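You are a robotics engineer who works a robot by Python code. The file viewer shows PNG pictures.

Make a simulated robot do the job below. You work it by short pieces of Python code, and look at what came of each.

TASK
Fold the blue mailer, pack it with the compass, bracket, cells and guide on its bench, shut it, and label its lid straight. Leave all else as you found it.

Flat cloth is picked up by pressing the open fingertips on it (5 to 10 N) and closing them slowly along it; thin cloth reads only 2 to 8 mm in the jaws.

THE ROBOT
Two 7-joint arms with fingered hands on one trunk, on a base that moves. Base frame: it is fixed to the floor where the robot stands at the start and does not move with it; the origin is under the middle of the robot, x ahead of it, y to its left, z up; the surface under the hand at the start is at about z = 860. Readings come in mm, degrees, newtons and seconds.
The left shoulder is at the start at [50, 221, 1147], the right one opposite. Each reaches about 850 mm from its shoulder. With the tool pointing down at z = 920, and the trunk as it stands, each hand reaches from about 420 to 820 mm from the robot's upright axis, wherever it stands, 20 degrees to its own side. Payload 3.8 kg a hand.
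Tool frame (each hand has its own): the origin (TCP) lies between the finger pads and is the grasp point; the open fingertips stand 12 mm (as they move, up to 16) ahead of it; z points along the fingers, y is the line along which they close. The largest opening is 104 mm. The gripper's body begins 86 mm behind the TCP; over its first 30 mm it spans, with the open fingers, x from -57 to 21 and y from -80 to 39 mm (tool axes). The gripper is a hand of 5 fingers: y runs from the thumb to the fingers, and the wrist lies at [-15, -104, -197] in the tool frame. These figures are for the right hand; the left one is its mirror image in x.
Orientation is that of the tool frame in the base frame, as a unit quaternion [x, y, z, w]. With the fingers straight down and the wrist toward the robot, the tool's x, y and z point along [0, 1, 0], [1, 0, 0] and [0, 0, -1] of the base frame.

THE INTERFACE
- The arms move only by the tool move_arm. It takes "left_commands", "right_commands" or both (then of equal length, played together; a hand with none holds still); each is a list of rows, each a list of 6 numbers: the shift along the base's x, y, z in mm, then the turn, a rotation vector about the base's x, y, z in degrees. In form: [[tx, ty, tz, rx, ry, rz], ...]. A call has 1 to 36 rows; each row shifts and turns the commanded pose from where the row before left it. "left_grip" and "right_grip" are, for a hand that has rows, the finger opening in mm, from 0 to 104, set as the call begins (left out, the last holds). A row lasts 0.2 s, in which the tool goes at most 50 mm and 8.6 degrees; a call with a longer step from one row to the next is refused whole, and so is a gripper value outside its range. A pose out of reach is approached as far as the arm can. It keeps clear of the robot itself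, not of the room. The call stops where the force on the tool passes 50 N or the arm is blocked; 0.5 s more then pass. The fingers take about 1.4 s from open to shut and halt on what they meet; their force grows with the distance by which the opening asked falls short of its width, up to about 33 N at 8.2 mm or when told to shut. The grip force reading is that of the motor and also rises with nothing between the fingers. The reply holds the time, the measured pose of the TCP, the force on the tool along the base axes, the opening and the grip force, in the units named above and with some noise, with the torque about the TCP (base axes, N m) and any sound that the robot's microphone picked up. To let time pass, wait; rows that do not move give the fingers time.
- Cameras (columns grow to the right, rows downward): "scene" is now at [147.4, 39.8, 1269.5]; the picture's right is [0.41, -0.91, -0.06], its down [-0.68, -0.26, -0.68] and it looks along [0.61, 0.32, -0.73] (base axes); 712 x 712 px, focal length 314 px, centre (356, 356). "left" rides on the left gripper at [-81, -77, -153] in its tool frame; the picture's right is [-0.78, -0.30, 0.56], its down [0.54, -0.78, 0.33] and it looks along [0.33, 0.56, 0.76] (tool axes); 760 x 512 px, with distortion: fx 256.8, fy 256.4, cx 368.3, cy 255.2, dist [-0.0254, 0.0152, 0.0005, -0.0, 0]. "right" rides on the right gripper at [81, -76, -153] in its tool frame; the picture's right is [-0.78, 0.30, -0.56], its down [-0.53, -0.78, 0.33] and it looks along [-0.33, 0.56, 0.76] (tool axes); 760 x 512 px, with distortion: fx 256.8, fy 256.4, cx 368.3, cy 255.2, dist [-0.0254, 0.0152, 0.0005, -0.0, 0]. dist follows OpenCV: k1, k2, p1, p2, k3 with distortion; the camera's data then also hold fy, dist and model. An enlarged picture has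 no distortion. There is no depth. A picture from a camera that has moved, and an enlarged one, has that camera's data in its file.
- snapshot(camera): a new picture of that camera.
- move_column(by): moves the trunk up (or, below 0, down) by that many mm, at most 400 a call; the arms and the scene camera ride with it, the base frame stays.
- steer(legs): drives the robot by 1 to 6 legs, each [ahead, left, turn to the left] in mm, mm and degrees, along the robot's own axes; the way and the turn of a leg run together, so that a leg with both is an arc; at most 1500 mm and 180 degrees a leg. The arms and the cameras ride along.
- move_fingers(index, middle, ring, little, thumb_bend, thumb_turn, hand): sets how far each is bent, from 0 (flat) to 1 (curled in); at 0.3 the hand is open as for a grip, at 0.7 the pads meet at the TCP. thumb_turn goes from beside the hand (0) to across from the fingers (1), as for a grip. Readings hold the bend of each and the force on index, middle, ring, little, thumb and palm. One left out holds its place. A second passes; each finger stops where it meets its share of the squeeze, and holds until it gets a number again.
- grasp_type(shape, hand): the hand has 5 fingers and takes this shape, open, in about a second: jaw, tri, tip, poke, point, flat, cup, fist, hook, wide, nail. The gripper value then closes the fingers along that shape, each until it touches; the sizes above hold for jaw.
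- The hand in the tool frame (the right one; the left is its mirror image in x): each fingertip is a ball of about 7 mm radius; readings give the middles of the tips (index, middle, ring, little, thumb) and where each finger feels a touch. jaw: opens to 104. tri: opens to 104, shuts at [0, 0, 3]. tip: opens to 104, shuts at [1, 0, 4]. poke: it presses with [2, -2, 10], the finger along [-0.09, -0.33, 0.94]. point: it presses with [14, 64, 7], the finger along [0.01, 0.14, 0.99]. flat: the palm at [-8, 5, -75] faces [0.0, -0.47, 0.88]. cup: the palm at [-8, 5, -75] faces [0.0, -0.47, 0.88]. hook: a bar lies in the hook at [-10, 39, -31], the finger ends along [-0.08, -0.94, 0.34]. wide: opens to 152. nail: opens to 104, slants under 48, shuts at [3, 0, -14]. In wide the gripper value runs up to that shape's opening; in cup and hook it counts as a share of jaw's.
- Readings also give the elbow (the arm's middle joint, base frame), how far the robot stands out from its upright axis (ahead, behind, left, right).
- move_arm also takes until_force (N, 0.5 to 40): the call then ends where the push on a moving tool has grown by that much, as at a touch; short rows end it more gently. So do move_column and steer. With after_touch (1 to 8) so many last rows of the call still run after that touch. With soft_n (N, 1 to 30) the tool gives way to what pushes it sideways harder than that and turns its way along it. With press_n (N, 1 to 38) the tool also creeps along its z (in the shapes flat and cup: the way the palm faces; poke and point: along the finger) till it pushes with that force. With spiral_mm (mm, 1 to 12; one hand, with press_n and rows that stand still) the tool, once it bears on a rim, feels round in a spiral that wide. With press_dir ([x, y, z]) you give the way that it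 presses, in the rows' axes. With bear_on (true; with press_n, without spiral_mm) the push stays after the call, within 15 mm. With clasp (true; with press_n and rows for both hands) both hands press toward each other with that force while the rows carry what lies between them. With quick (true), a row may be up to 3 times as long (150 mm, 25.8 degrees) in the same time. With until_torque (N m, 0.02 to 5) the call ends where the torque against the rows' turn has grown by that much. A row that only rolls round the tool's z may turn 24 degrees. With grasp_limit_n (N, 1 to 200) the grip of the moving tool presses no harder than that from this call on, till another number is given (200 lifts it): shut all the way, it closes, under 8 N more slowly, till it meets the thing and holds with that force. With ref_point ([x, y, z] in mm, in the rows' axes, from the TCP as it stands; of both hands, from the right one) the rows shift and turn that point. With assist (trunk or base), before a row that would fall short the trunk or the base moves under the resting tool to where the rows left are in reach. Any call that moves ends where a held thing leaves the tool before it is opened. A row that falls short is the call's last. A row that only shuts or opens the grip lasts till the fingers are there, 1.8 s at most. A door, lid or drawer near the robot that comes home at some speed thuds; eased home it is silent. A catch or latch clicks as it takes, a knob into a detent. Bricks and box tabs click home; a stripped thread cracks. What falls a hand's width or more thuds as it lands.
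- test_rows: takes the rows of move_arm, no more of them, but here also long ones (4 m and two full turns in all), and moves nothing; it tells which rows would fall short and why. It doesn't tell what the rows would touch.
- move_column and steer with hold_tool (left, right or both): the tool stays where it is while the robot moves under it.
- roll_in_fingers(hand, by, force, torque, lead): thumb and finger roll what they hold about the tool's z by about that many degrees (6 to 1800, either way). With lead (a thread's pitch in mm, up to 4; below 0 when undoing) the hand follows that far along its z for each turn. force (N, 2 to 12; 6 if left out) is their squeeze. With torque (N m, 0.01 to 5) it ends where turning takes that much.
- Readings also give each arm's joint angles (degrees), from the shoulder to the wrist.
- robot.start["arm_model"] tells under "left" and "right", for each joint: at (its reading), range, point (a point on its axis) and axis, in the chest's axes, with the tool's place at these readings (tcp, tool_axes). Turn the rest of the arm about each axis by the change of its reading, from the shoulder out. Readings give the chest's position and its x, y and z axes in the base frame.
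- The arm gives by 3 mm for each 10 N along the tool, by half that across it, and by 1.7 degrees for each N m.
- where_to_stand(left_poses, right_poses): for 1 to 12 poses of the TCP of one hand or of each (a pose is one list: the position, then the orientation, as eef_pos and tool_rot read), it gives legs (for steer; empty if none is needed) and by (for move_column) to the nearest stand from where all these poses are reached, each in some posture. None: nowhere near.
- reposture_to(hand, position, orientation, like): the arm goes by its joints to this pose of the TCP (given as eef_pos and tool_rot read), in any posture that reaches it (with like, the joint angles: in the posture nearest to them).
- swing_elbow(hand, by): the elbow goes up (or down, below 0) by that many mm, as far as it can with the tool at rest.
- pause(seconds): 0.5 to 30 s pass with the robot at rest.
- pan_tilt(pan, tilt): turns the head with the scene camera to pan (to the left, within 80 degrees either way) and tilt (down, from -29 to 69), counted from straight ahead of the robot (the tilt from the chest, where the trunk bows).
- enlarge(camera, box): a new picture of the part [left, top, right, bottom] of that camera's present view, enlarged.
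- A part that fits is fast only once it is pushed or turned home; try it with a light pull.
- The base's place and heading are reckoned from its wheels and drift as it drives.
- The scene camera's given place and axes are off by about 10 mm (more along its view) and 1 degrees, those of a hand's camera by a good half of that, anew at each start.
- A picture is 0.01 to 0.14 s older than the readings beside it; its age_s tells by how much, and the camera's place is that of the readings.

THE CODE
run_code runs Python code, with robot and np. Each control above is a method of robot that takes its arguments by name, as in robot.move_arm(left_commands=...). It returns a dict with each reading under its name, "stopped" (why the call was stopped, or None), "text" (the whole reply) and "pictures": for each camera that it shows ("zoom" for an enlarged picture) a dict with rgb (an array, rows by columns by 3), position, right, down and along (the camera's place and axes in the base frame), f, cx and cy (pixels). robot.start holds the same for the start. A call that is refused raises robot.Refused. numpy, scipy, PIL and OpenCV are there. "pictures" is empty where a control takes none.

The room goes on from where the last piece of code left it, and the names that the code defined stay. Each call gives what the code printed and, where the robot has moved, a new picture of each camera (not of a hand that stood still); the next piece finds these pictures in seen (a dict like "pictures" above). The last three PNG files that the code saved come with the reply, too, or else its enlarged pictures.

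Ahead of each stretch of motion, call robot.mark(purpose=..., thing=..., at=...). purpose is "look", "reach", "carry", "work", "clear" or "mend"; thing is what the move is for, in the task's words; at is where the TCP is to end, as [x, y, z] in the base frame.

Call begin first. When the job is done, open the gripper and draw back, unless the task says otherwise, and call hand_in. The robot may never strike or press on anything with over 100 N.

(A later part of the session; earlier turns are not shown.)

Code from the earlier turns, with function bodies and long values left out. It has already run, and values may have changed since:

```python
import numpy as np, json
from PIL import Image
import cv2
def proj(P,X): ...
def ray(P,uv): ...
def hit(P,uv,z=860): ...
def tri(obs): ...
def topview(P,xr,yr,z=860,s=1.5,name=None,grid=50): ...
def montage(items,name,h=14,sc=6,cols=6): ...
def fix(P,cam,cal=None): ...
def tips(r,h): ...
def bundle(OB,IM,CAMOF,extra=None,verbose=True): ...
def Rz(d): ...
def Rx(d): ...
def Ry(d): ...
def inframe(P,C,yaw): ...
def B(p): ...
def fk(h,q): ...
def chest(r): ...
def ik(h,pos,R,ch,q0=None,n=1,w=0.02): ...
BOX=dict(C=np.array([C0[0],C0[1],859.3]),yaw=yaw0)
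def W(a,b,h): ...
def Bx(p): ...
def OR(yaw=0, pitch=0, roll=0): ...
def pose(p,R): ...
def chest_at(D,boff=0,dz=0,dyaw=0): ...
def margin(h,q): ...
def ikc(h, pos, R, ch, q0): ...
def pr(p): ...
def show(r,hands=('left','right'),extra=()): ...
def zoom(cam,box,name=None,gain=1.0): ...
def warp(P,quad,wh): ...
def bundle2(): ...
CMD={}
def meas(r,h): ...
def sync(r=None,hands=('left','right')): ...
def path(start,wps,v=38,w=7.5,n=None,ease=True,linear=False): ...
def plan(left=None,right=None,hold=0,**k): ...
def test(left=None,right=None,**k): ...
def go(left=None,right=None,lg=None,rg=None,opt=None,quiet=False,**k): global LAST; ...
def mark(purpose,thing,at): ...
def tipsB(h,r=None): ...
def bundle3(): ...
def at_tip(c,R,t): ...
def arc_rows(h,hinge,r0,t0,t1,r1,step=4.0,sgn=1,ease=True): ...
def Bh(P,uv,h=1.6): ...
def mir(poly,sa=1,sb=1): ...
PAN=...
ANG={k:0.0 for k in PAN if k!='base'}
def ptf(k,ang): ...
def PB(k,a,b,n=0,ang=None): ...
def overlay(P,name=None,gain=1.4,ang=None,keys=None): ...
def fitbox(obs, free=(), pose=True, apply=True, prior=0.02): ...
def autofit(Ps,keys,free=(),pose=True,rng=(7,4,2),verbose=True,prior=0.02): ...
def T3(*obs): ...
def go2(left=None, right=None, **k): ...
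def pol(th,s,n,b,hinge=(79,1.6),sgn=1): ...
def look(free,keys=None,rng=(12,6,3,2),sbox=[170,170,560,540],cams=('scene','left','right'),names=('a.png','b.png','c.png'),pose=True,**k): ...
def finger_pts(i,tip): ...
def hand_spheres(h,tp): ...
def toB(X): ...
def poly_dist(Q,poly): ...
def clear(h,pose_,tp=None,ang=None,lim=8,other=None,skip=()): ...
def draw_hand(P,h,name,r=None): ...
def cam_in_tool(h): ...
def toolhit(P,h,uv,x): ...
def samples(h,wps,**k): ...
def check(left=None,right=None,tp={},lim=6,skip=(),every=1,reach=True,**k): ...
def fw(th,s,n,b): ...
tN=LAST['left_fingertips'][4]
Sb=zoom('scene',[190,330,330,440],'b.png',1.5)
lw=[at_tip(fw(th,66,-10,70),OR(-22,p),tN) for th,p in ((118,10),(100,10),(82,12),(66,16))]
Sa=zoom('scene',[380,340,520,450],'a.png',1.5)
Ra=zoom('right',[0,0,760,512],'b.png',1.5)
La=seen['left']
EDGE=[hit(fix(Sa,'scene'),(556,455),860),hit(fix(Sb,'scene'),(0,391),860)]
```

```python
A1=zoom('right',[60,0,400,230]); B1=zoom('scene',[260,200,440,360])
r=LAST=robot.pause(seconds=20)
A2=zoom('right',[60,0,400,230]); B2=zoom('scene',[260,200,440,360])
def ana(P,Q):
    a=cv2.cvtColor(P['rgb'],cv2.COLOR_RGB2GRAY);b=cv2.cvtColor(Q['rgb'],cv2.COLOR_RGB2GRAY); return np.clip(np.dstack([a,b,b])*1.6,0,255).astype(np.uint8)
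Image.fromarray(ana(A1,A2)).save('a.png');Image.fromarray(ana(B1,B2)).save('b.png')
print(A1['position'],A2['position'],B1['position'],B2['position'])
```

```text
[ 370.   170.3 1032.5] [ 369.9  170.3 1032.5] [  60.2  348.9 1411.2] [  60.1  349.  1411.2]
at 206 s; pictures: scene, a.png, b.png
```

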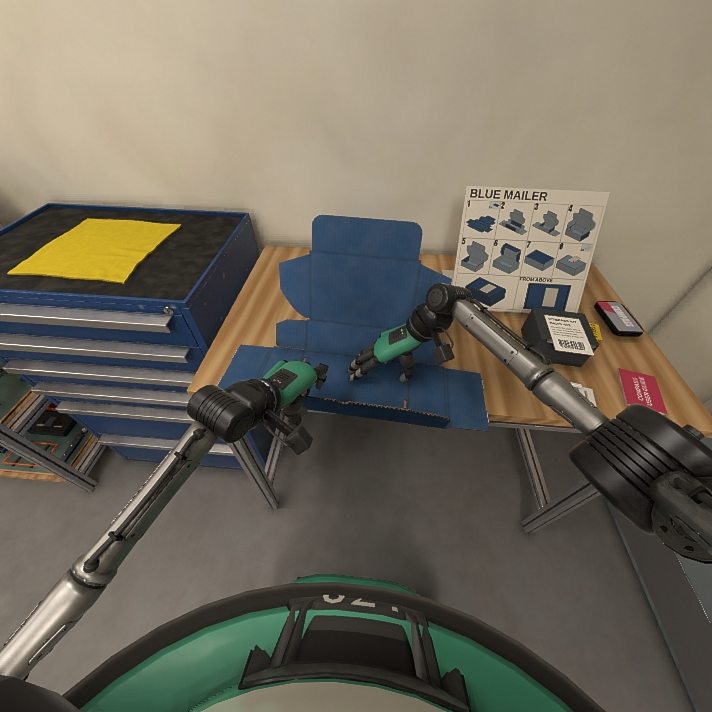

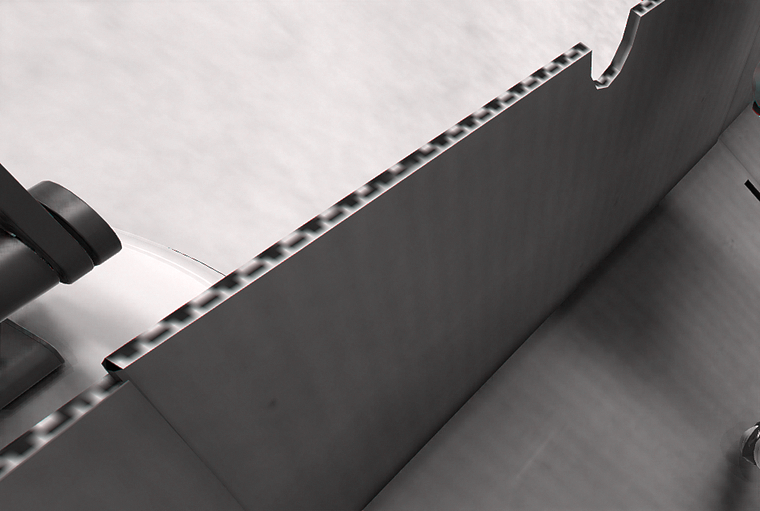

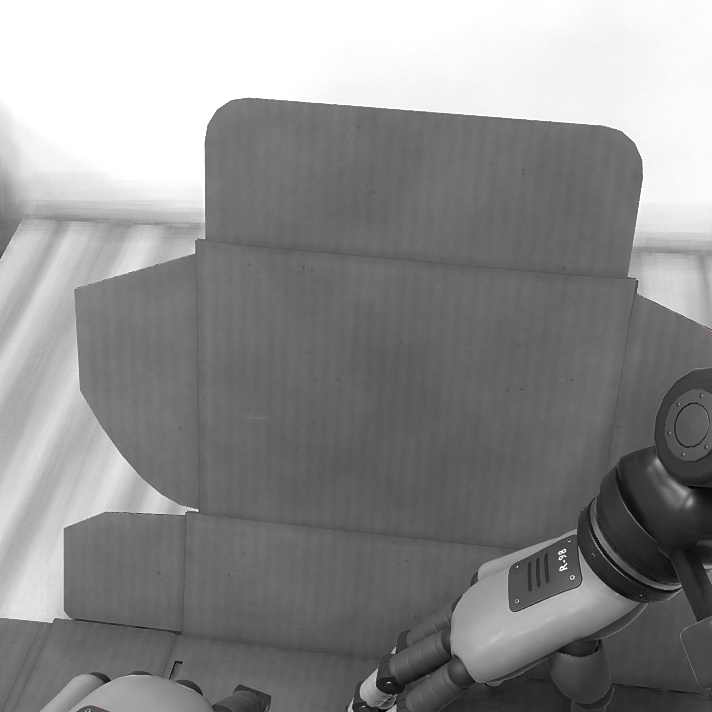

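```python
ANG.update(back=63,lid=9); sync(); AE=-45
TIP70=[[-0.5,42,3],[9.2,-3.9,-46.4],[25.2,-7,-55.3],[37.5,-8.1,-61.5],[-1,-42,2.5]]
RLh=OR(-90,0,0)
lw=[(CMD['left'][0]+[0,0,48],OR(-25,12,0)),(W(-25,70,112),OR(-62,4,0)),(W(0,68,80),RLh),(W(2,68,19),RLh)]
rw=[(CMD['right'][0]+[0,0,45],OR(90,-9,0)),(W(0,-150,105),OR(75,-9,0)),(W(-90,-215,125),OR(50,-9,0)),(W(-175,-225,95),OR(35,-9,0))]
check(left=lw,right=rw,tp={'left':TIP70})
```

```text
13 rows: every row is in reach
at 206 s; pictures: scene
```

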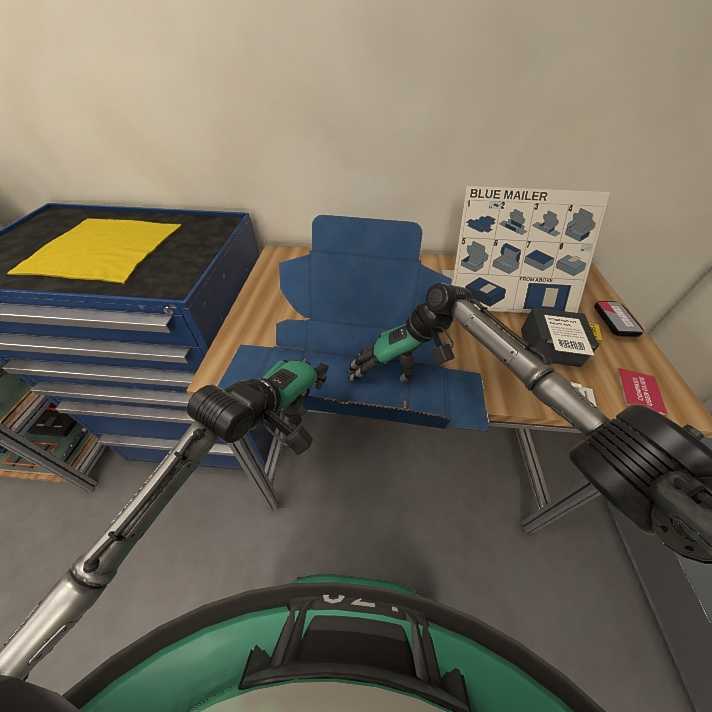

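```python
import inspect
print(PAN)
show(LAST)
print(LAST['text'])
P=robot.snapshot(camera='scene')['pictures']['scene']; Image.fromarray(P['rgb']).save('s.png')
Z=zoom('scene',[190,150,540,500],'a.png',1.3)
```

```text
{'base': (None, None, [(-79, -124), (-79, 124), (79, 124), (79, -124)]), 'front': ('base', ('a', -79, -1), [(-79, -123), (-156, -123), (-156, 123), (-79, 123)]), 'back': ('base', ('a', 79, 1), [(79, -123), (157, -123), (157, 123), (79, 123)]), 'lid': ('back', ('a', 157, 1), [(157, -115), (310, -115), (310, 115), (157, 115)]), 'tuck': ('lid', ('a', 310, 1), [(310, -110), (360, -110), (373, -104), (379, -91), (379, 91), (373, 104), (360, 110), (310, 110)]), 'eFL': ('front', ('b', 122.5, 1), [(-81.5, 122.5), (-81.5, 192), (-87, 197.5), (-138.2, 197.5), (-150.7, 173), (-153.5, 122.5)]), 'eBL': ('back', ('b', 122.5, 1), [(81.5, 122.5), (81.5, 192), (87, 197.5), (138.2, 197.5), (150.7, 173), (153.5, 122.5)]), 'wL': ('lid', ('b', 114.5, 1), [(158, 114.5), (161, 130), (174, 150), (197, 169), (224.2, 182), (281, 182.5), (303.5, 115)]), 'oL': ('base', ('b', 124, 1), [(-80, 124), (-80, 203.8), (80, 203.8), (80, 124)]), 'tL': ('oL', ('b', 203.5, 1), [(-76.5, 203.5), (-76.5, 209.5), (76.5, 209.5), (76.5, 203.5)]), 'iL': ('tL', ('b', 209.5, 1), [(-76, 209.5), (-73, 284.7), (73, 284.7), (76, 209.5)]), 'eFR': ('front', ('b', -122.5, -1), [(-81.5, -122.5), (-81.5, -192), (-87, -197.5), (-138.2, -197.5), (-150.7, -173), (-153.5, -122.5)]), 'eBR': ('back', ('b', -122.5, -1), [(81.5, -122.5), (81.5, -192), (87, -197.5), (138.2, -197.5), (150.7, -173), (153.5, -122.5)]), 'wR': ('lid', ('b', -114.5, -1), [(158, -114.5), (161, -130), (174, -150), (197, -169), (224.2, -182), (281, -182.5), (303.5, -115)]), 'oR': ('base', ('b', -124, -1), [(-80, -124), (-80, -203.8), (80, -203.8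), (80, -124)]), 'tR': ('oR', ('b', -203.5, -1), [(-76.5, -203.5), (-76.5, -209.5), (76.5, -209.5), (76.5, -203.5)]), 'iR': ('tR', ('b', -209.5, -1), [(-76, -209.5), (-73, -284.7), (73, -284.7), (76, -209.5)])}
t 205.5 stopped None 
left box [-85.6  59.4  49.5] ypr [-20.7  16.   -0. ] F [ 0.2  0.9 -0.2] gap 41.1 ff [0.0, 0.1, 0.0, 0.1, 0.0, 0.0] q [-9, 23, -18, 122, 16, -52, 4]
right box [ 21.1 -93.2  11.1] ypr [94.3 -8.9 -0.6] F [-1.4  0.9 22.5] gap 96.4 ff [0.0, 5.2, 0.0, 0.0, 17.5, 0.1] q [50, 15, -51, 59, 69, -74, -64]
clock: 205.5
left_eef_pos: [399.2, 380.6, 909.5]
left_tool_rot: [0.882, 0.451, 0.063, 0.124]
left_ft_force: [0.4, 0.8, -0.2]
left_mean force: [0.08, 0.04, -0.01]
left_moment: [-0.02, 0.06, 0.02]
left_finger_gap: 41.1
left_grasp_force: 0.1
left_shape: nail
left_bend: [0.64, 0.93, 0.95, 0.96, 0.43, 1.0]
left_finger forces: [0.0, 0.1, 0.0, 0.1, 0.0, 0.0]
left_fingertips: [[-0.6, 27.3, -14.2], [9.2, -3.9, -46.4], [25.2, -7.0, -55.3], [37.5, -8.1, -61.5], [-1.3, -27.7, -14.7]]
left_joint angles: [-8.7, 23.0, -17.5, 122.5, 15.8, -51.5, 4.0]
left_elbow: [26.8, 685.3, 1012.1]
right_eef_pos: [462.3, 205.4, 871.1]
right_tool_rot: [0.094, 0.992, -0.078, -0.002]
right_ft_force: [-1.1, 1.2, 22.5]
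right_mean force: [-0.66, 1.48, 22.8]
right_still pressing with: 22
right_moment: [0.09, -0.06, 0.14]
right_finger_gap: 96.4
right_grasp_force: 11.7
right_shape: fingers
right_bend: [0.05, 0.07, 0.13, 0.62, 0.4, 1.0]
right_finger forces: [0.0, 5.2, 0.0, 0.0, 17.5, 0.1]
right_fingertips: [[8.4, 89.5, -17.1], [-18.1, 97.1, -11.4], [-30.0, 82.2, -11.4], [-41.9, 18.6, -11.8], [0.6, -19.5, 2.5]]
right_touch: [-, [-17.3, 96.3, -6.9], -, -, [3.1, -21.1, 12.1]]
right_joint angles: [50.3, 14.8, -51.2, 59.4, 68.6, -74.3, -63.9]
right_elbow: [147.2, 41.3, 1112.4]
trunk travel left (down, up): [-360.0, 96.0]
robot x, y, heading: [-38.4, 356.9, -11.8]
stands out: [584.0, 382.0, 396.0, 353.0]
chest position: [-62.3, 367.0, 1289.9]
chest axes: [[0.9783, -0.2061, -0.0237], [0.2061, 0.9785, -0.0004], [0.0233, -0.0045, 0.9997]]
head pan, tilt: [5.0, 46.1]
at 206 s; pictures: s.png, a.png
```

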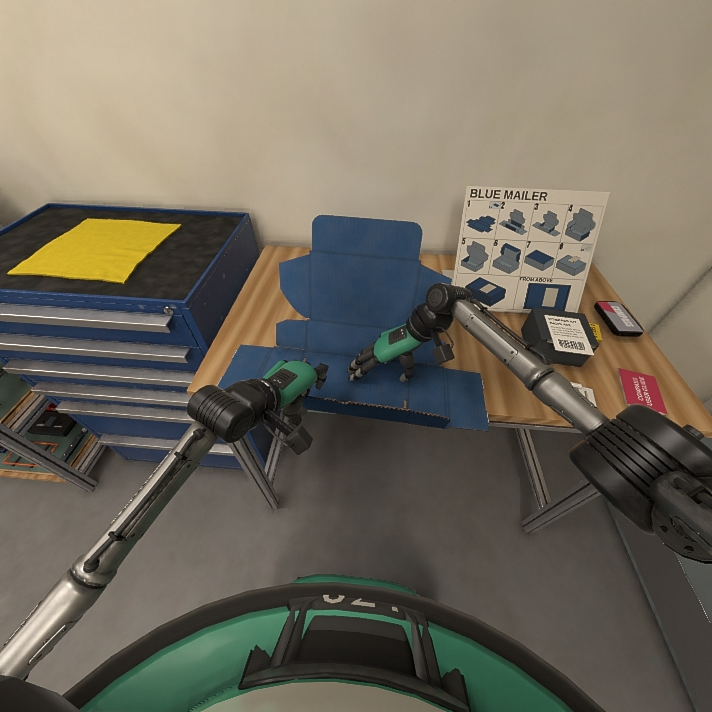

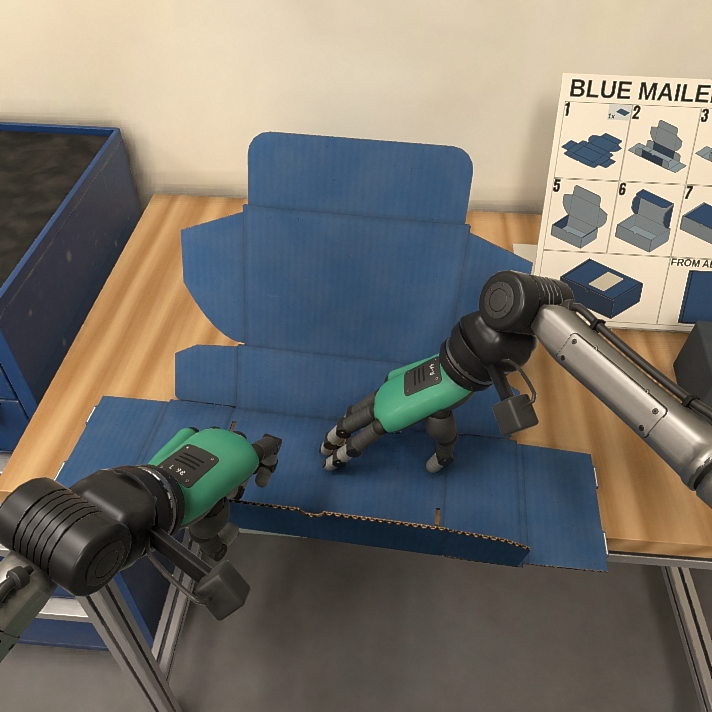

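```python
Z=zoom('scene',[445,175,620,320],'a.png',1.0)
```

```text
at 206 s; pictures: a.png
```

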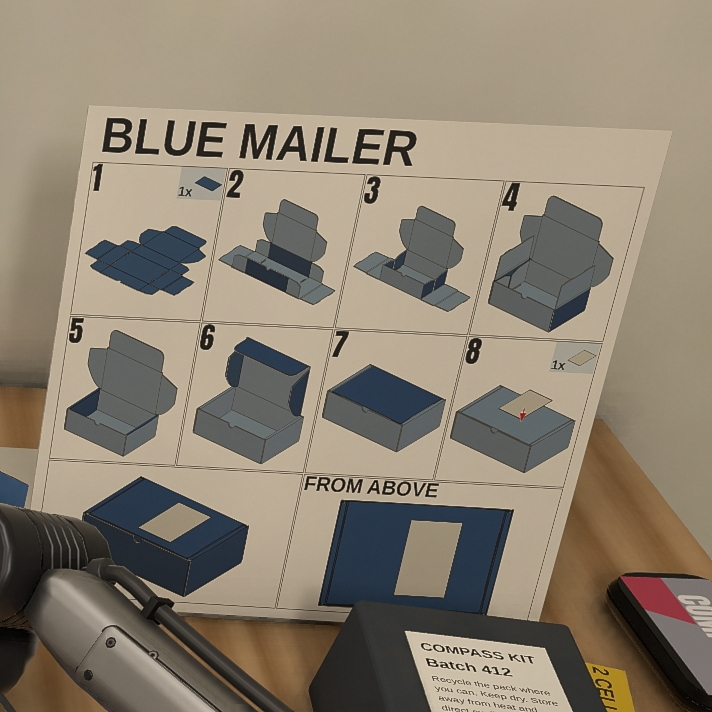

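```python
mark('reach','blue mailer',lw[-1][0])
r=go2(left=lw,right=rw,lg=70)
print(tipsB('left').round(1))
```

```text
t 206.5 stopped stopped in row 3 (right hand): the held thing left the tool; the commanded pose is now the measured one 
left box [-84.6  60.7  85.6] ypr [-24.5  13.    0.2] F [-0.4  0.6  0.1] gap 70.9 ff [0.1, 0.0, 0.1, 0.0, 0.0, 0.0] q [-3, 26, -17, 126, 22, -61, 3]
right box [ 17.1 -96.4  27.9] ypr [91.5 -9.2  0.3] F [ 0.3 -0.4 -0.2] gap 94.7 ff [0.0, 0.0, 0.1, 0.1, 0.1, 0.0] q [50, 17, -50, 65, 68, -76, -58]
  | left joints allow a turn about the tool's z of: [220.0, -50.0]
  | right joints allow a turn about the tool's z of: [170.0, -40.0]
  | stopped in row 3 (right hand): the held thing left the tool; the commanded pose is now the measured one
t 210.3 stopped None 
left box [ 2.6 67.2 20.1] ypr [-89.9   0.   -0.1] F [ 0.1 -0.6  0.3] gap 70.9 ff [0.1, 0.1, 0.0, 0.1, 0.1, 0.0] q [42, 20, -34, 64, 72, -82, -76]
right box [-176.7 -227.6   94.1] ypr [35.2 -9.   0. ] F [-0.1 -0.1 -0.3] gap 94.9 ff [0.0, 0.0, 0.1, 0.1, 0.0, 0.0] q [8, 65, -30, 139, 45, -69, 26]
  | left joints allow a turn about the tool's z of: [40.0, -220.0]
  | right joints allow a turn about the tool's z of: [60.0, -210.0]
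[[  2.9  25.5  17.1]
 [ 11.9  71.1  66.5]
 [ 27.9  74.3  75.3]
 [ 40.2  75.4  81.5]
 [  2.2 110.   18. ]]
at 210 s; pictures: scene, right, left
```

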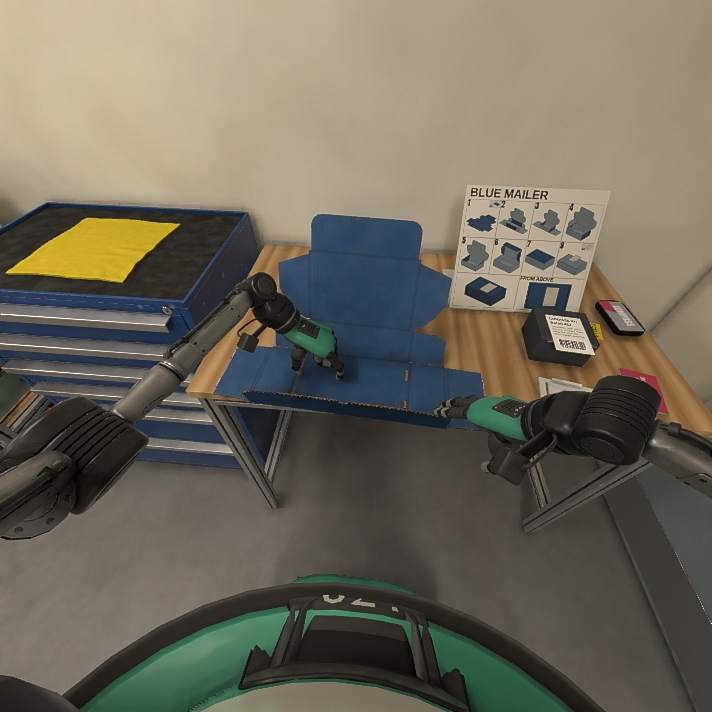

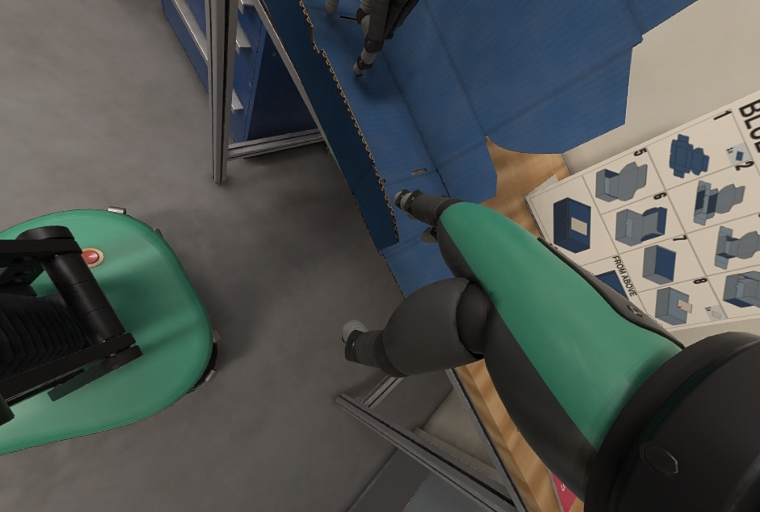

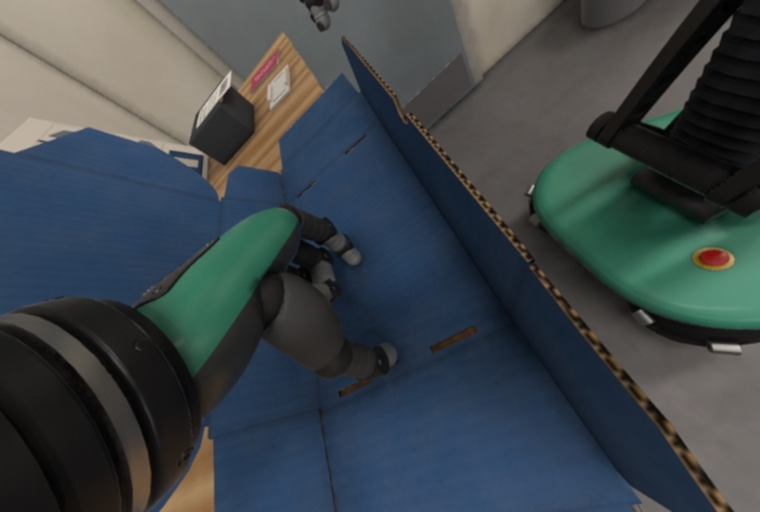

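```python
RLh=OR(-90,0,0)
mark('work','blue mailer',W(2,68,9))
r=go(left=[(W(2,68,11),RLh)],n=2,hold=4,opt=dict(press_n=22,press_dir=[0,0,-1],bear_on=True))
print(tipsB('left').round(1))
mark('reach','blue mailer',W(-150,-215,60))
r=robot.grasp_type(shape='point',hand='right'); LAST=r; show(r); print(r['right_fingertips'], r['right_bend'])
TPpoint=np.array(r['right_fingertips'])
Ps=look(['front','back','lid'],sbox=[190,150,540,500])
```

```text
t 211.7 stopped None 
left box [ 1.  67.  12.8] ypr [-89.9  -0.3   0.2] F [-4.1  3.1 22.1] gap 70.2 ff [11.8, 0.0, 0.0, 0.0, 10.7, 0.0] q [42, 20, -34, 63, 71, -81, -77]
right box [-178.1 -226.3   95.3] ypr [35.2 -8.8 -0. ] F [ 0.1 -0.3  0.6] gap 94.9 ff [0.0, 0.0, 0.0, 0.0, 0.0, 0.1] q [8, 65, -30, 139, 45, -69, 26]
  | left joints allow a turn about the tool's z of: [40.0, -220.0]
[[  0.8  24.6  11.2]
 [ 10.1  70.7  59.2]
 [ 26.   73.8  68.2]
 [ 38.3  74.9  74.5]
 [  1.  111.2  10.7]]
t 213.2 stopped None 
left box [ 1.  66.5 13.8] ypr [-89.7   0.3   0.2] F [-4.9  3.6 23.6] gap 70.7 ff [11.8, 0.0, 0.0, 0.0, 11.3, 0.1] q [42, 20, -34, 63, 71, -81, -77]
right box [-178.1 -226.2   95.7] ypr [35.  -8.8 -0. ] F [ 0.  -0.4 -0.5] gap 0.2 ff [0.0, 0.0, 0.0, 0.0, 0.0, 0.0] q [8, 65, -30, 139, 45, -69, 26]
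[[14.7, 60.6, 1.3], [-10.2, -8.2, -51.6], [-24.7, -11.1, -56.0], [-37.7, -10.3, -60.6], [17.9, 32.3, -25.9]] [0.28, 0.97, 0.96, 0.96, 0.97, 0.59]
shift [ 1.5 -0.5] dyaw 0.13 {'front': 75.1, 'back': 61.4, 'lid': 8.5} n [268, 69, 70] med 1.06
at 213 s; pictures: scene, right, left, a.png, b.png, c.png
```

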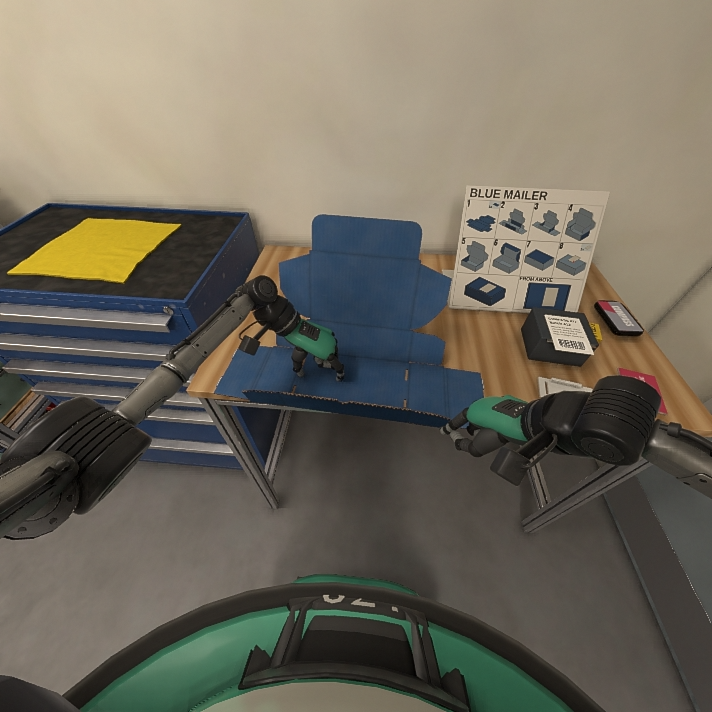

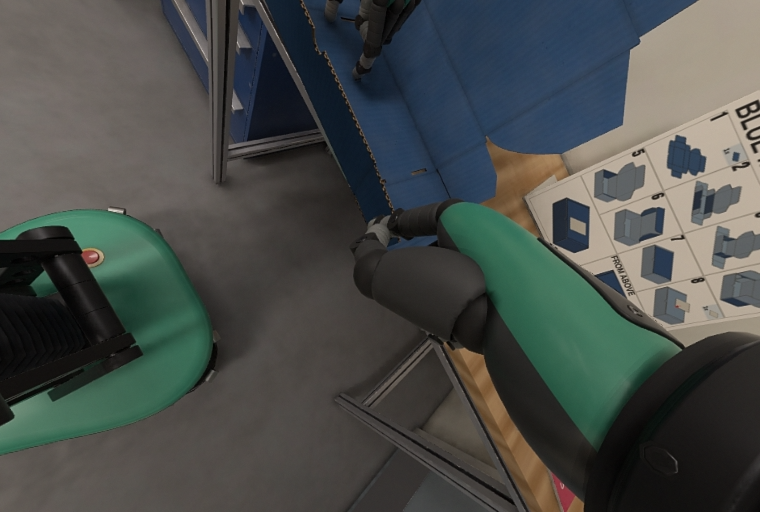

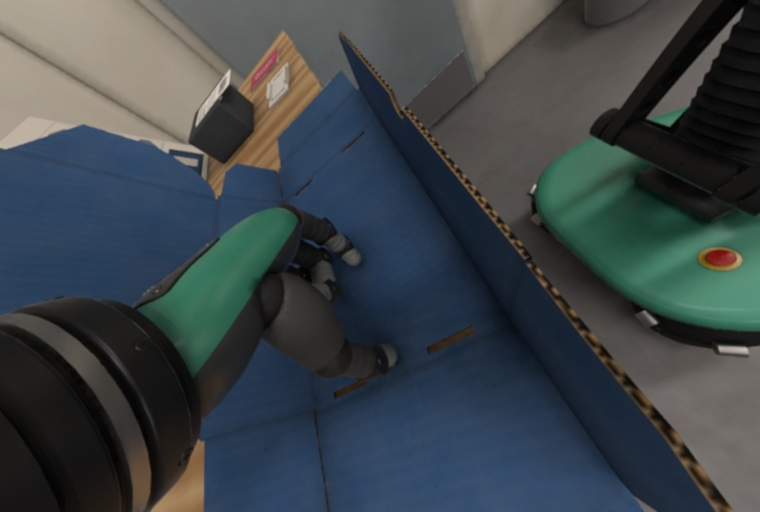

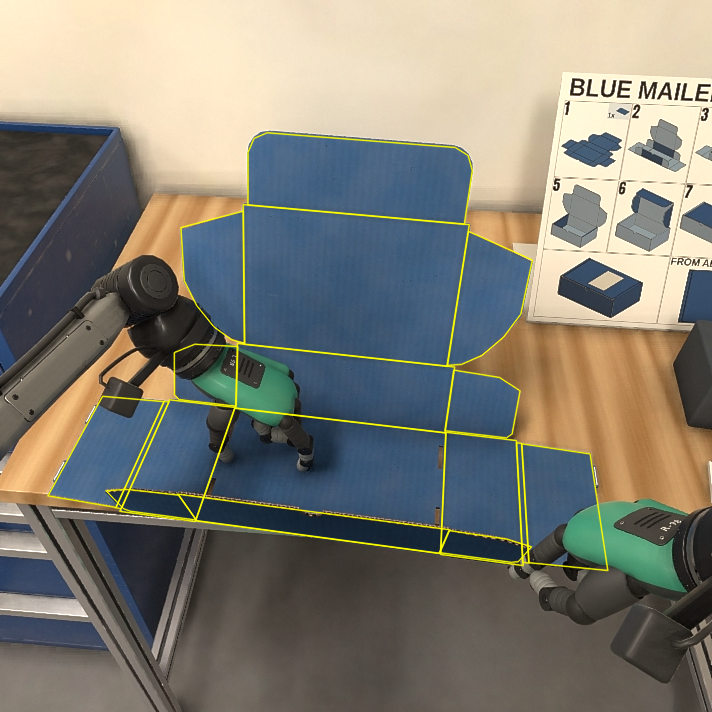

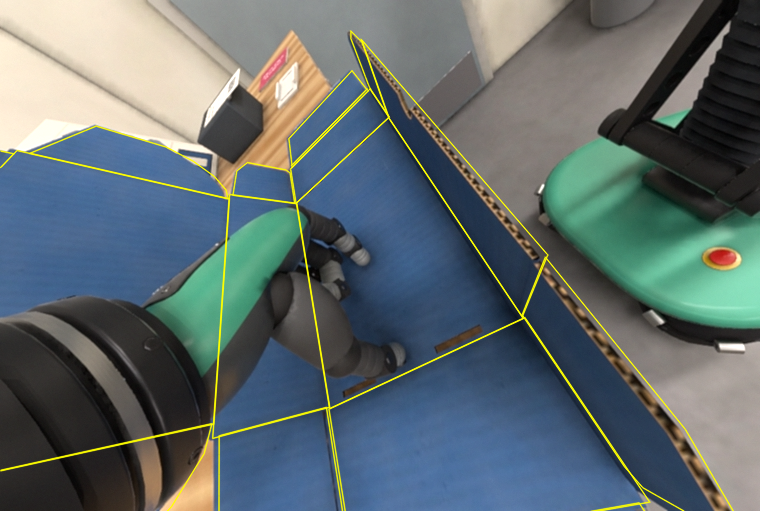

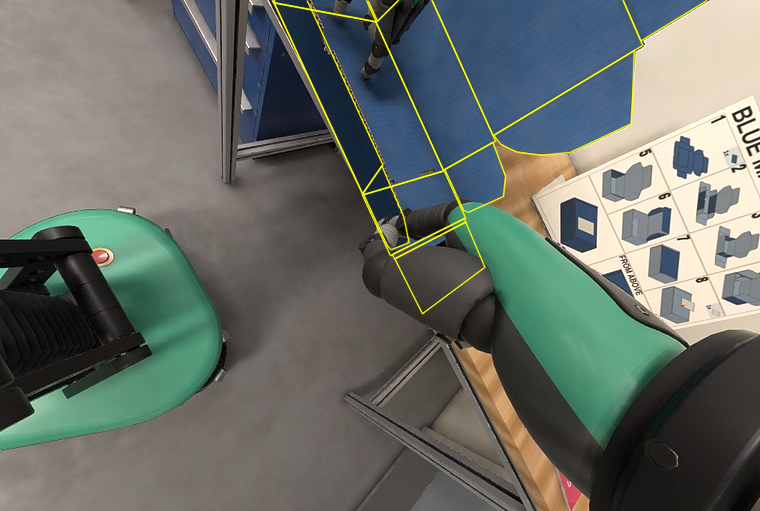

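```python
ANG['front']=76.5; ANG['back']=62.0
draw_hand(Ps[0],'right','a.png'); draw_hand(Ps[2],'right','b.png')
TI=TPpoint[0]
def earpt(k,phi,s,r,gap=0,**an):
    a=dict(ANG); a.update(an); a[k]=phi
    sa=-1 if k[1]=='F' else 1; sb=-1 if k[2]=='R' else 1
    return PB(k,sa*(79+s),sb*(122.5+r),-(1.6+7.2+gap),a)
def earway(k,phis,s,r,yaws,pitch,roll=0,ti=None,**an):
    out=[]
    for i,ph in enumerate(phis):
        f=lambda x: x[i] if np.ndim(x) else x
        out.append(at_tip(earpt(k,ph,f(s),f(r),**an),OR(f(yaws),f(pitch),f(roll)),TI if ti is None else ti))
    return out
phis=[0,22,45,67,90,112,137]
wF=earway('eFR',phis,44,55,np.linspace(38,78,7),-9)
for ph,w_ in zip(phis,wF): print(ph,np.round(Bx(w_[0])),np.round(earpt('eFR',ph,44,55)),clear('right',w_,TPpoint,{'eFR':ph},lim=8))
print(tipsB('right').round(0))
test(right=wF)
```

```text
0 [-136. -226.   53.] [ -98. -178.   42.] ['eFR:idx2 -7']
22 [-109. -229.   58.] [ -77. -177.   47.] ['eFR:idx2 -7']
45 [ -83. -223.   63.] [ -58. -168.   52.] ['eFR:idx1 -8']
67 [ -63. -210.   66.] [ -43. -152.   55.] ['eFR:idx1 -8']
90 [ -48. -192.   68.] [ -36. -131.   57.] ['eFR:idx2 -5']
112 [ -42. -171.   68.] [ -36. -110.   57.] ['eFR:idx2 -3']
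137 [ -45. -150.   65.] [-47. -88.  55.] ['eFR:idxT 0']
[[-140. -179.   85.]
 [-174. -234.  148.]
 [-168. -247.  153.]
 [-159. -257.  157.]
 [-161. -190.  116.]]
every row is in reach
right fingertips at the last pose, as now bent (base frame): [[401.0, 226.0, 913.0], [395.0, 162.0, 977.0], [407.0, 153.0, 982.0], [419.0, 149.0, 986.0], [386.0, 206.0, 945.0]]
at 213 s; pictures: scene, a.png, b.png
```

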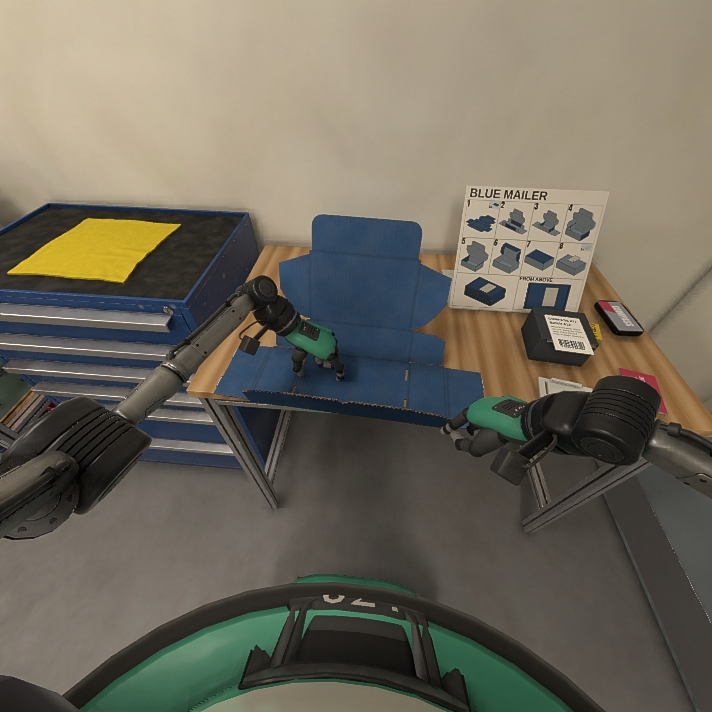

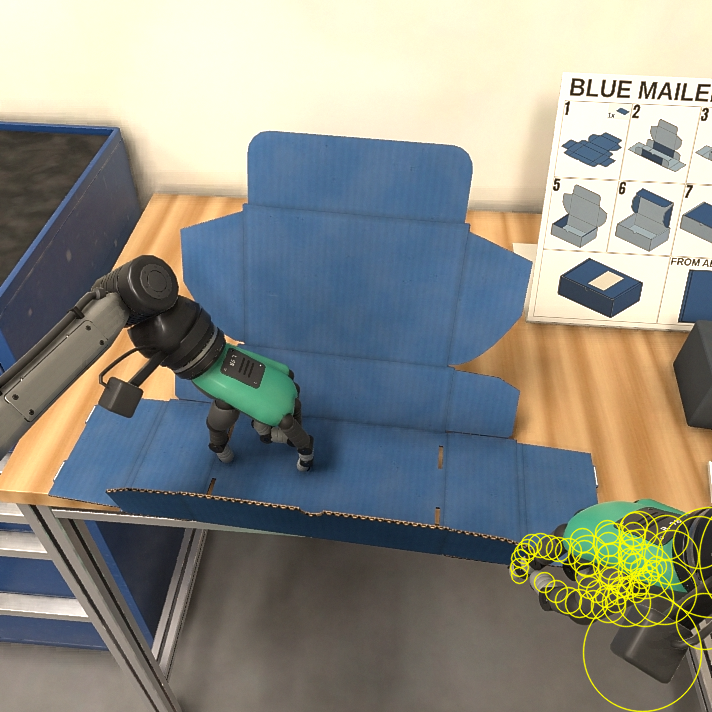

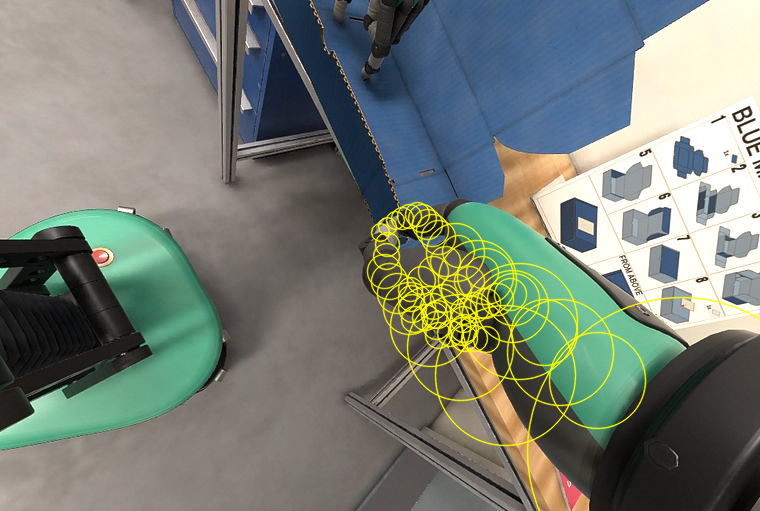

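```python
phis=[0,22,45,67,90,112,137]
wF=earway('eFR',phis,44,57,np.linspace(35,78,7),[12,12,10,8,6,4,2])
for ph,w_ in zip(phis,wF): print(ph,np.round(Bx(w_[0])),np.round(earpt('eFR',ph,44,57)),clear('right',w_,TPpoint,{'eFR':ph},lim=8))
test(right=wF)
print()
for yaws,pit,rol in (([110,105,95,85,75,65,55],[25,25,20,12,6,0,-5],0),([115,110,100,85,70,55,45],[30,30,22,12,2,-5,-9],0)):
    wB=earway('eBR',phis,36,60,yaws,pit,rol)
    for ph,w_ in zip(phis,wB): print(ph,np.round(Bx(w_[0])),np.round(earpt('eBR',ph,36,60)),clear('right',w_,TPpoint,{'eBR':ph,'eFR':78},lim=10))
    test(right=wF+wB)
```

```text
0 [-138. -226.   31.] [ -98. -180.   42.] ['eFR:idx1 -6']
22 [-111. -230.   36.] [ -76. -179.   47.] ['eFR:idx2 -5']
45 [ -84. -224.   43.] [ -56. -169.   52.] ['eFR:idx2 -4']
67 [ -63. -211.   49.] [ -42. -153.   56.] ['eFR:idx2 -3']
90 [ -47. -192.   53.] [ -34. -131.   58.] ['eFR:idx2 -2']
112 [ -41. -171.   55.] [ -35. -109.   57.] ['eFR:idx2 -0']
137 [ -43. -149.   54.] [-45. -87.  55.] ['eFR:idxT 0']
every row is in reach
right fingertips at the last pose, as now bent (base frame): [[403.0, 227.0, 913.0], [392.0, 153.0, 965.0], [404.0, 144.0, 969.0], [415.0, 139.0, 974.0], [385.0, 202.0, 940.0]]

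0 [ 136. -230.    5.] [ 104. -182.   29.] ['eBR:idx1 -7']
22 [ 112. -231.   16.] [  83. -181.   40.] ['eBR:idx1 -5']
45 [  84. -227.   31.] [  64. -171.   50.] ['eBR:idx2 -4']
67 [  60. -215.   46.] [  50. -154.   58.] ['eBR:idx2 -3']
90 [  41. -193.   57.] [  43. -131.   62.] ['eBR:idx2 -2']
112 [  32. -169.   62.] [  44. -108.   61.] ['eBR:idx2 -1']
137 [  32. -142.   62.] [ 54. -85.  56.] ['eBR:idx2 -0']
right hand would fall short: row 14, 15, 16 (row 14: the arm is stretched; short by 32.0 mm and 4.0 degrees; another posture of the arm reaches the last pose; with assist the robot looks for a place from which the rows are in reach)
right fingertips at the last pose, as now bent (base frame): [[499.0, 203.0, 914.0], [465.0, 144.0, 974.0], [473.0, 131.0, 978.0], [482.0, 122.0, 983.0], [476.0, 189.0, 944.0]]
0 [ 139. -224.    0.] [ 104. -182.   29.] ['eBR:idx1 -6']
22 [ 115. -226.   11.] [  83. -181.   40.] ['eBR:idx2 -3']
45 [  88. -224.   29.] [  64. -171.   50.] ['eBR:idx2 -3']
67 [  60. -215.   46.] [  50. -154.   58.] ['eBR:idx2 -3']
90 [  36. -193.   61.] [  43. -131.   62.] ['eBR:idx2 -3']
112 [  21. -166.   68.] [  44. -108.   61.] ['eBR:idx2 -2']
137 [  22. -137.   66.] [ 54. -85.  56.] ['eBR:idx2 -1']
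right hand would fall short: row 14, 15, 16 (row 14: the arm is stretched; short by 29.0 mm and 4.0 degrees; another posture of the arm reaches the last pose; with assist the robot looks for a place from which the rows are in reach)
right fingertips at the last pose, as now bent (base frame): [[499.0, 203.0, 914.0], [459.0, 153.0, 978.0], [464.0, 139.0, 983.0], [472.0, 129.0, 988.0], [476.0, 195.0, 946.0]]
at 213 s; pictures: scene
```

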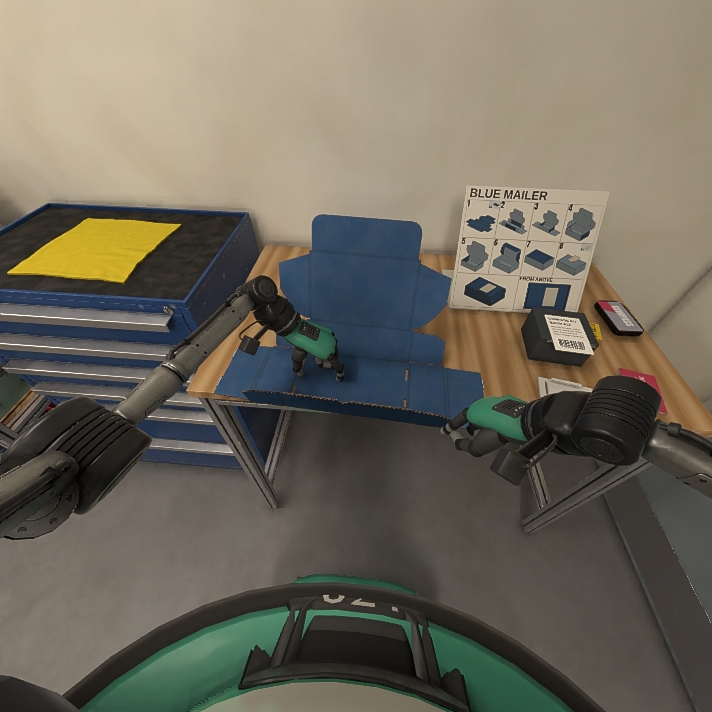

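```python
import itertools
for y0,p0,s0 in itertools.product((70,80,90),(10,20,30),(30,)):
    wB=earway('eBR',phis,[s0,s0+2,34,36,38,40,40],64,np.linspace(y0,50,7),np.linspace(p0,-3,7),0)
    t=robot.test_rows(**plan(right=[wF[0],wF[-1],wB[0]]+wB[1:]))['text'].split('\n')[0][:150]
    print(y0,p0,s0,[clear('right',w_,TPpoint,{'eBR':ph,'eFR':78},lim=6) for ph,w_ in list(zip(phis,wB))[:3]],t)
```

```text
70 10 30 [['eBR:idx1 -7'], ['eBR:idx1 -9'], ['eBR:idx1 -7']] every row is in reach
70 20 30 [['eBR:idx2 -8'], ['eBR:idx1 -9'], ['eBR:idx1 -6']] every row is in reach
70 30 30 [['eBR:idx2 -8'], ['eBR:idx1 -8'], ['eBR:idx1 -5']] every row is in reach
80 10 30 [['eBR:idx1 -8'], ['eBR:idx1 -9'], ['eBR:idx1 -7']] every row is in reach
80 20 30 [['eBR:idx1 -7'], ['eBR:idx1 -9'], ['eBR:idx1 -6']] right hand would fall short: row 15 (row 15: the arm is stretched; short by 15.0 mm and 3.0 degrees; another posture of the arm reaches the last pose;
80 30 30 [['eBR:idx1 -8'], ['eBR:idx1 -8'], ['eBR:idx1 -4']] right hand would fall short: row 14, 15 (row 14: the arm is stretched; short by 10.0 mm and 1.0 degrees; another posture of the arm reaches the last p
90 10 30 [['eBR:idx1 -8'], ['eBR:idx1 -9'], ['eBR:idx1 -7']] right hand would fall short: row 14, 15 (row 14: the arm is stretched; short by 4.0 mm and 0.0 degrees; another posture of the arm reaches the last po
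90 20 30 [['eBR:idx1 -8'], ['eBR:idx1 -8'], ['eBR:idx1 -6']] right hand would fall short: row 14, 15 (row 14: the arm is stretched; short by 27.0 mm and 3.0 degrees; another posture of the arm reaches the last p
90 30 30 [['eBR:idx1 -9'], ['eBR:idx1 -7'], ['eBR:idx1 -4']] right hand would fall short: row 14, 15 (row 14: the arm is stretched; short by 34.0 mm and 5.0 degrees; another posture of the arm reaches the last p
at 213 s; pictures: scene
```

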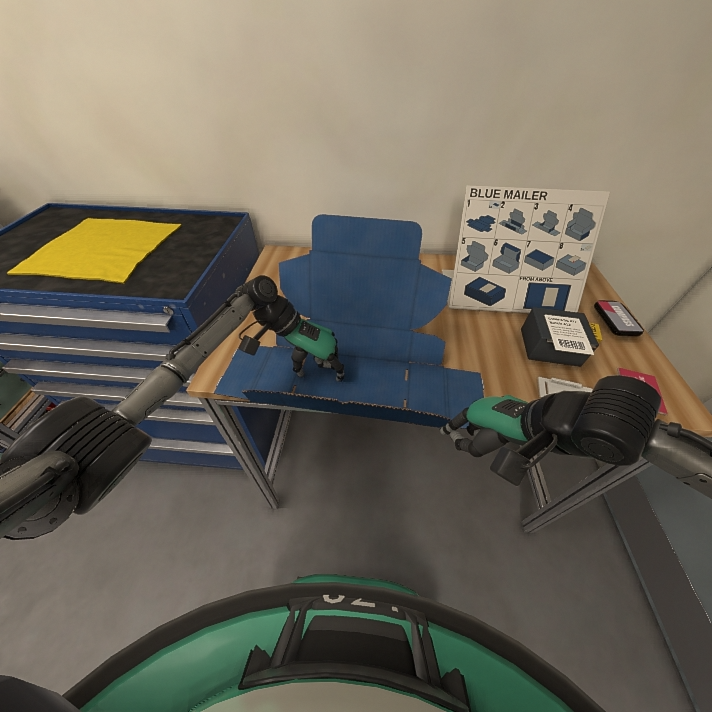

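```python
pre=at_tip(earpt('eFR',0,48,57,gap=14),OR(35,10,0),TI)
mark('work','blue mailer',wF[-1][0])
r=go(right=[pre]+wF,v=24,w=6,hold=1)
print(tipsB('right').round(1), r.get('right_touch'))
ANG['eFR']=133
Ps=look(None,sbox=[300,280,520,480])
```

```text
t 217.3 stopped None 
left box [-0.5 70.  14. ] ypr [-89.9   0.3   0.2] F [-1.9  4.3 22.3] gap 70.9 ff [9.8, 0.0, 0.0, 0.0, 13.1, 0.0] q [41, 20, -34, 63, 71, -81, -77]
right box [ -41.4 -149.8   54.8] ypr [78.   1.8 -0. ] F [ 0.2 -0.7  0.2] gap 0.2 ff [0.7, 0.1, 0.0, 0.0, 0.0, 0.1] q [41, 44, -54, 95, 81, -59, -42]
  | right joints allow a turn about the tool's z of: [150.0, -140.0]
[[ -41.9  -86.4   55.6]
 [ -33.7 -160.3  112.3]
 [ -19.4 -166.9  116.7]
 [  -8.  -169.3  122.4]
 [ -53.  -116.5   82.8]] [[19.4, 68.1, 6.0], None, None, None, None]
at 217 s; pictures: scene, right, a.png, b.png, c.png
```

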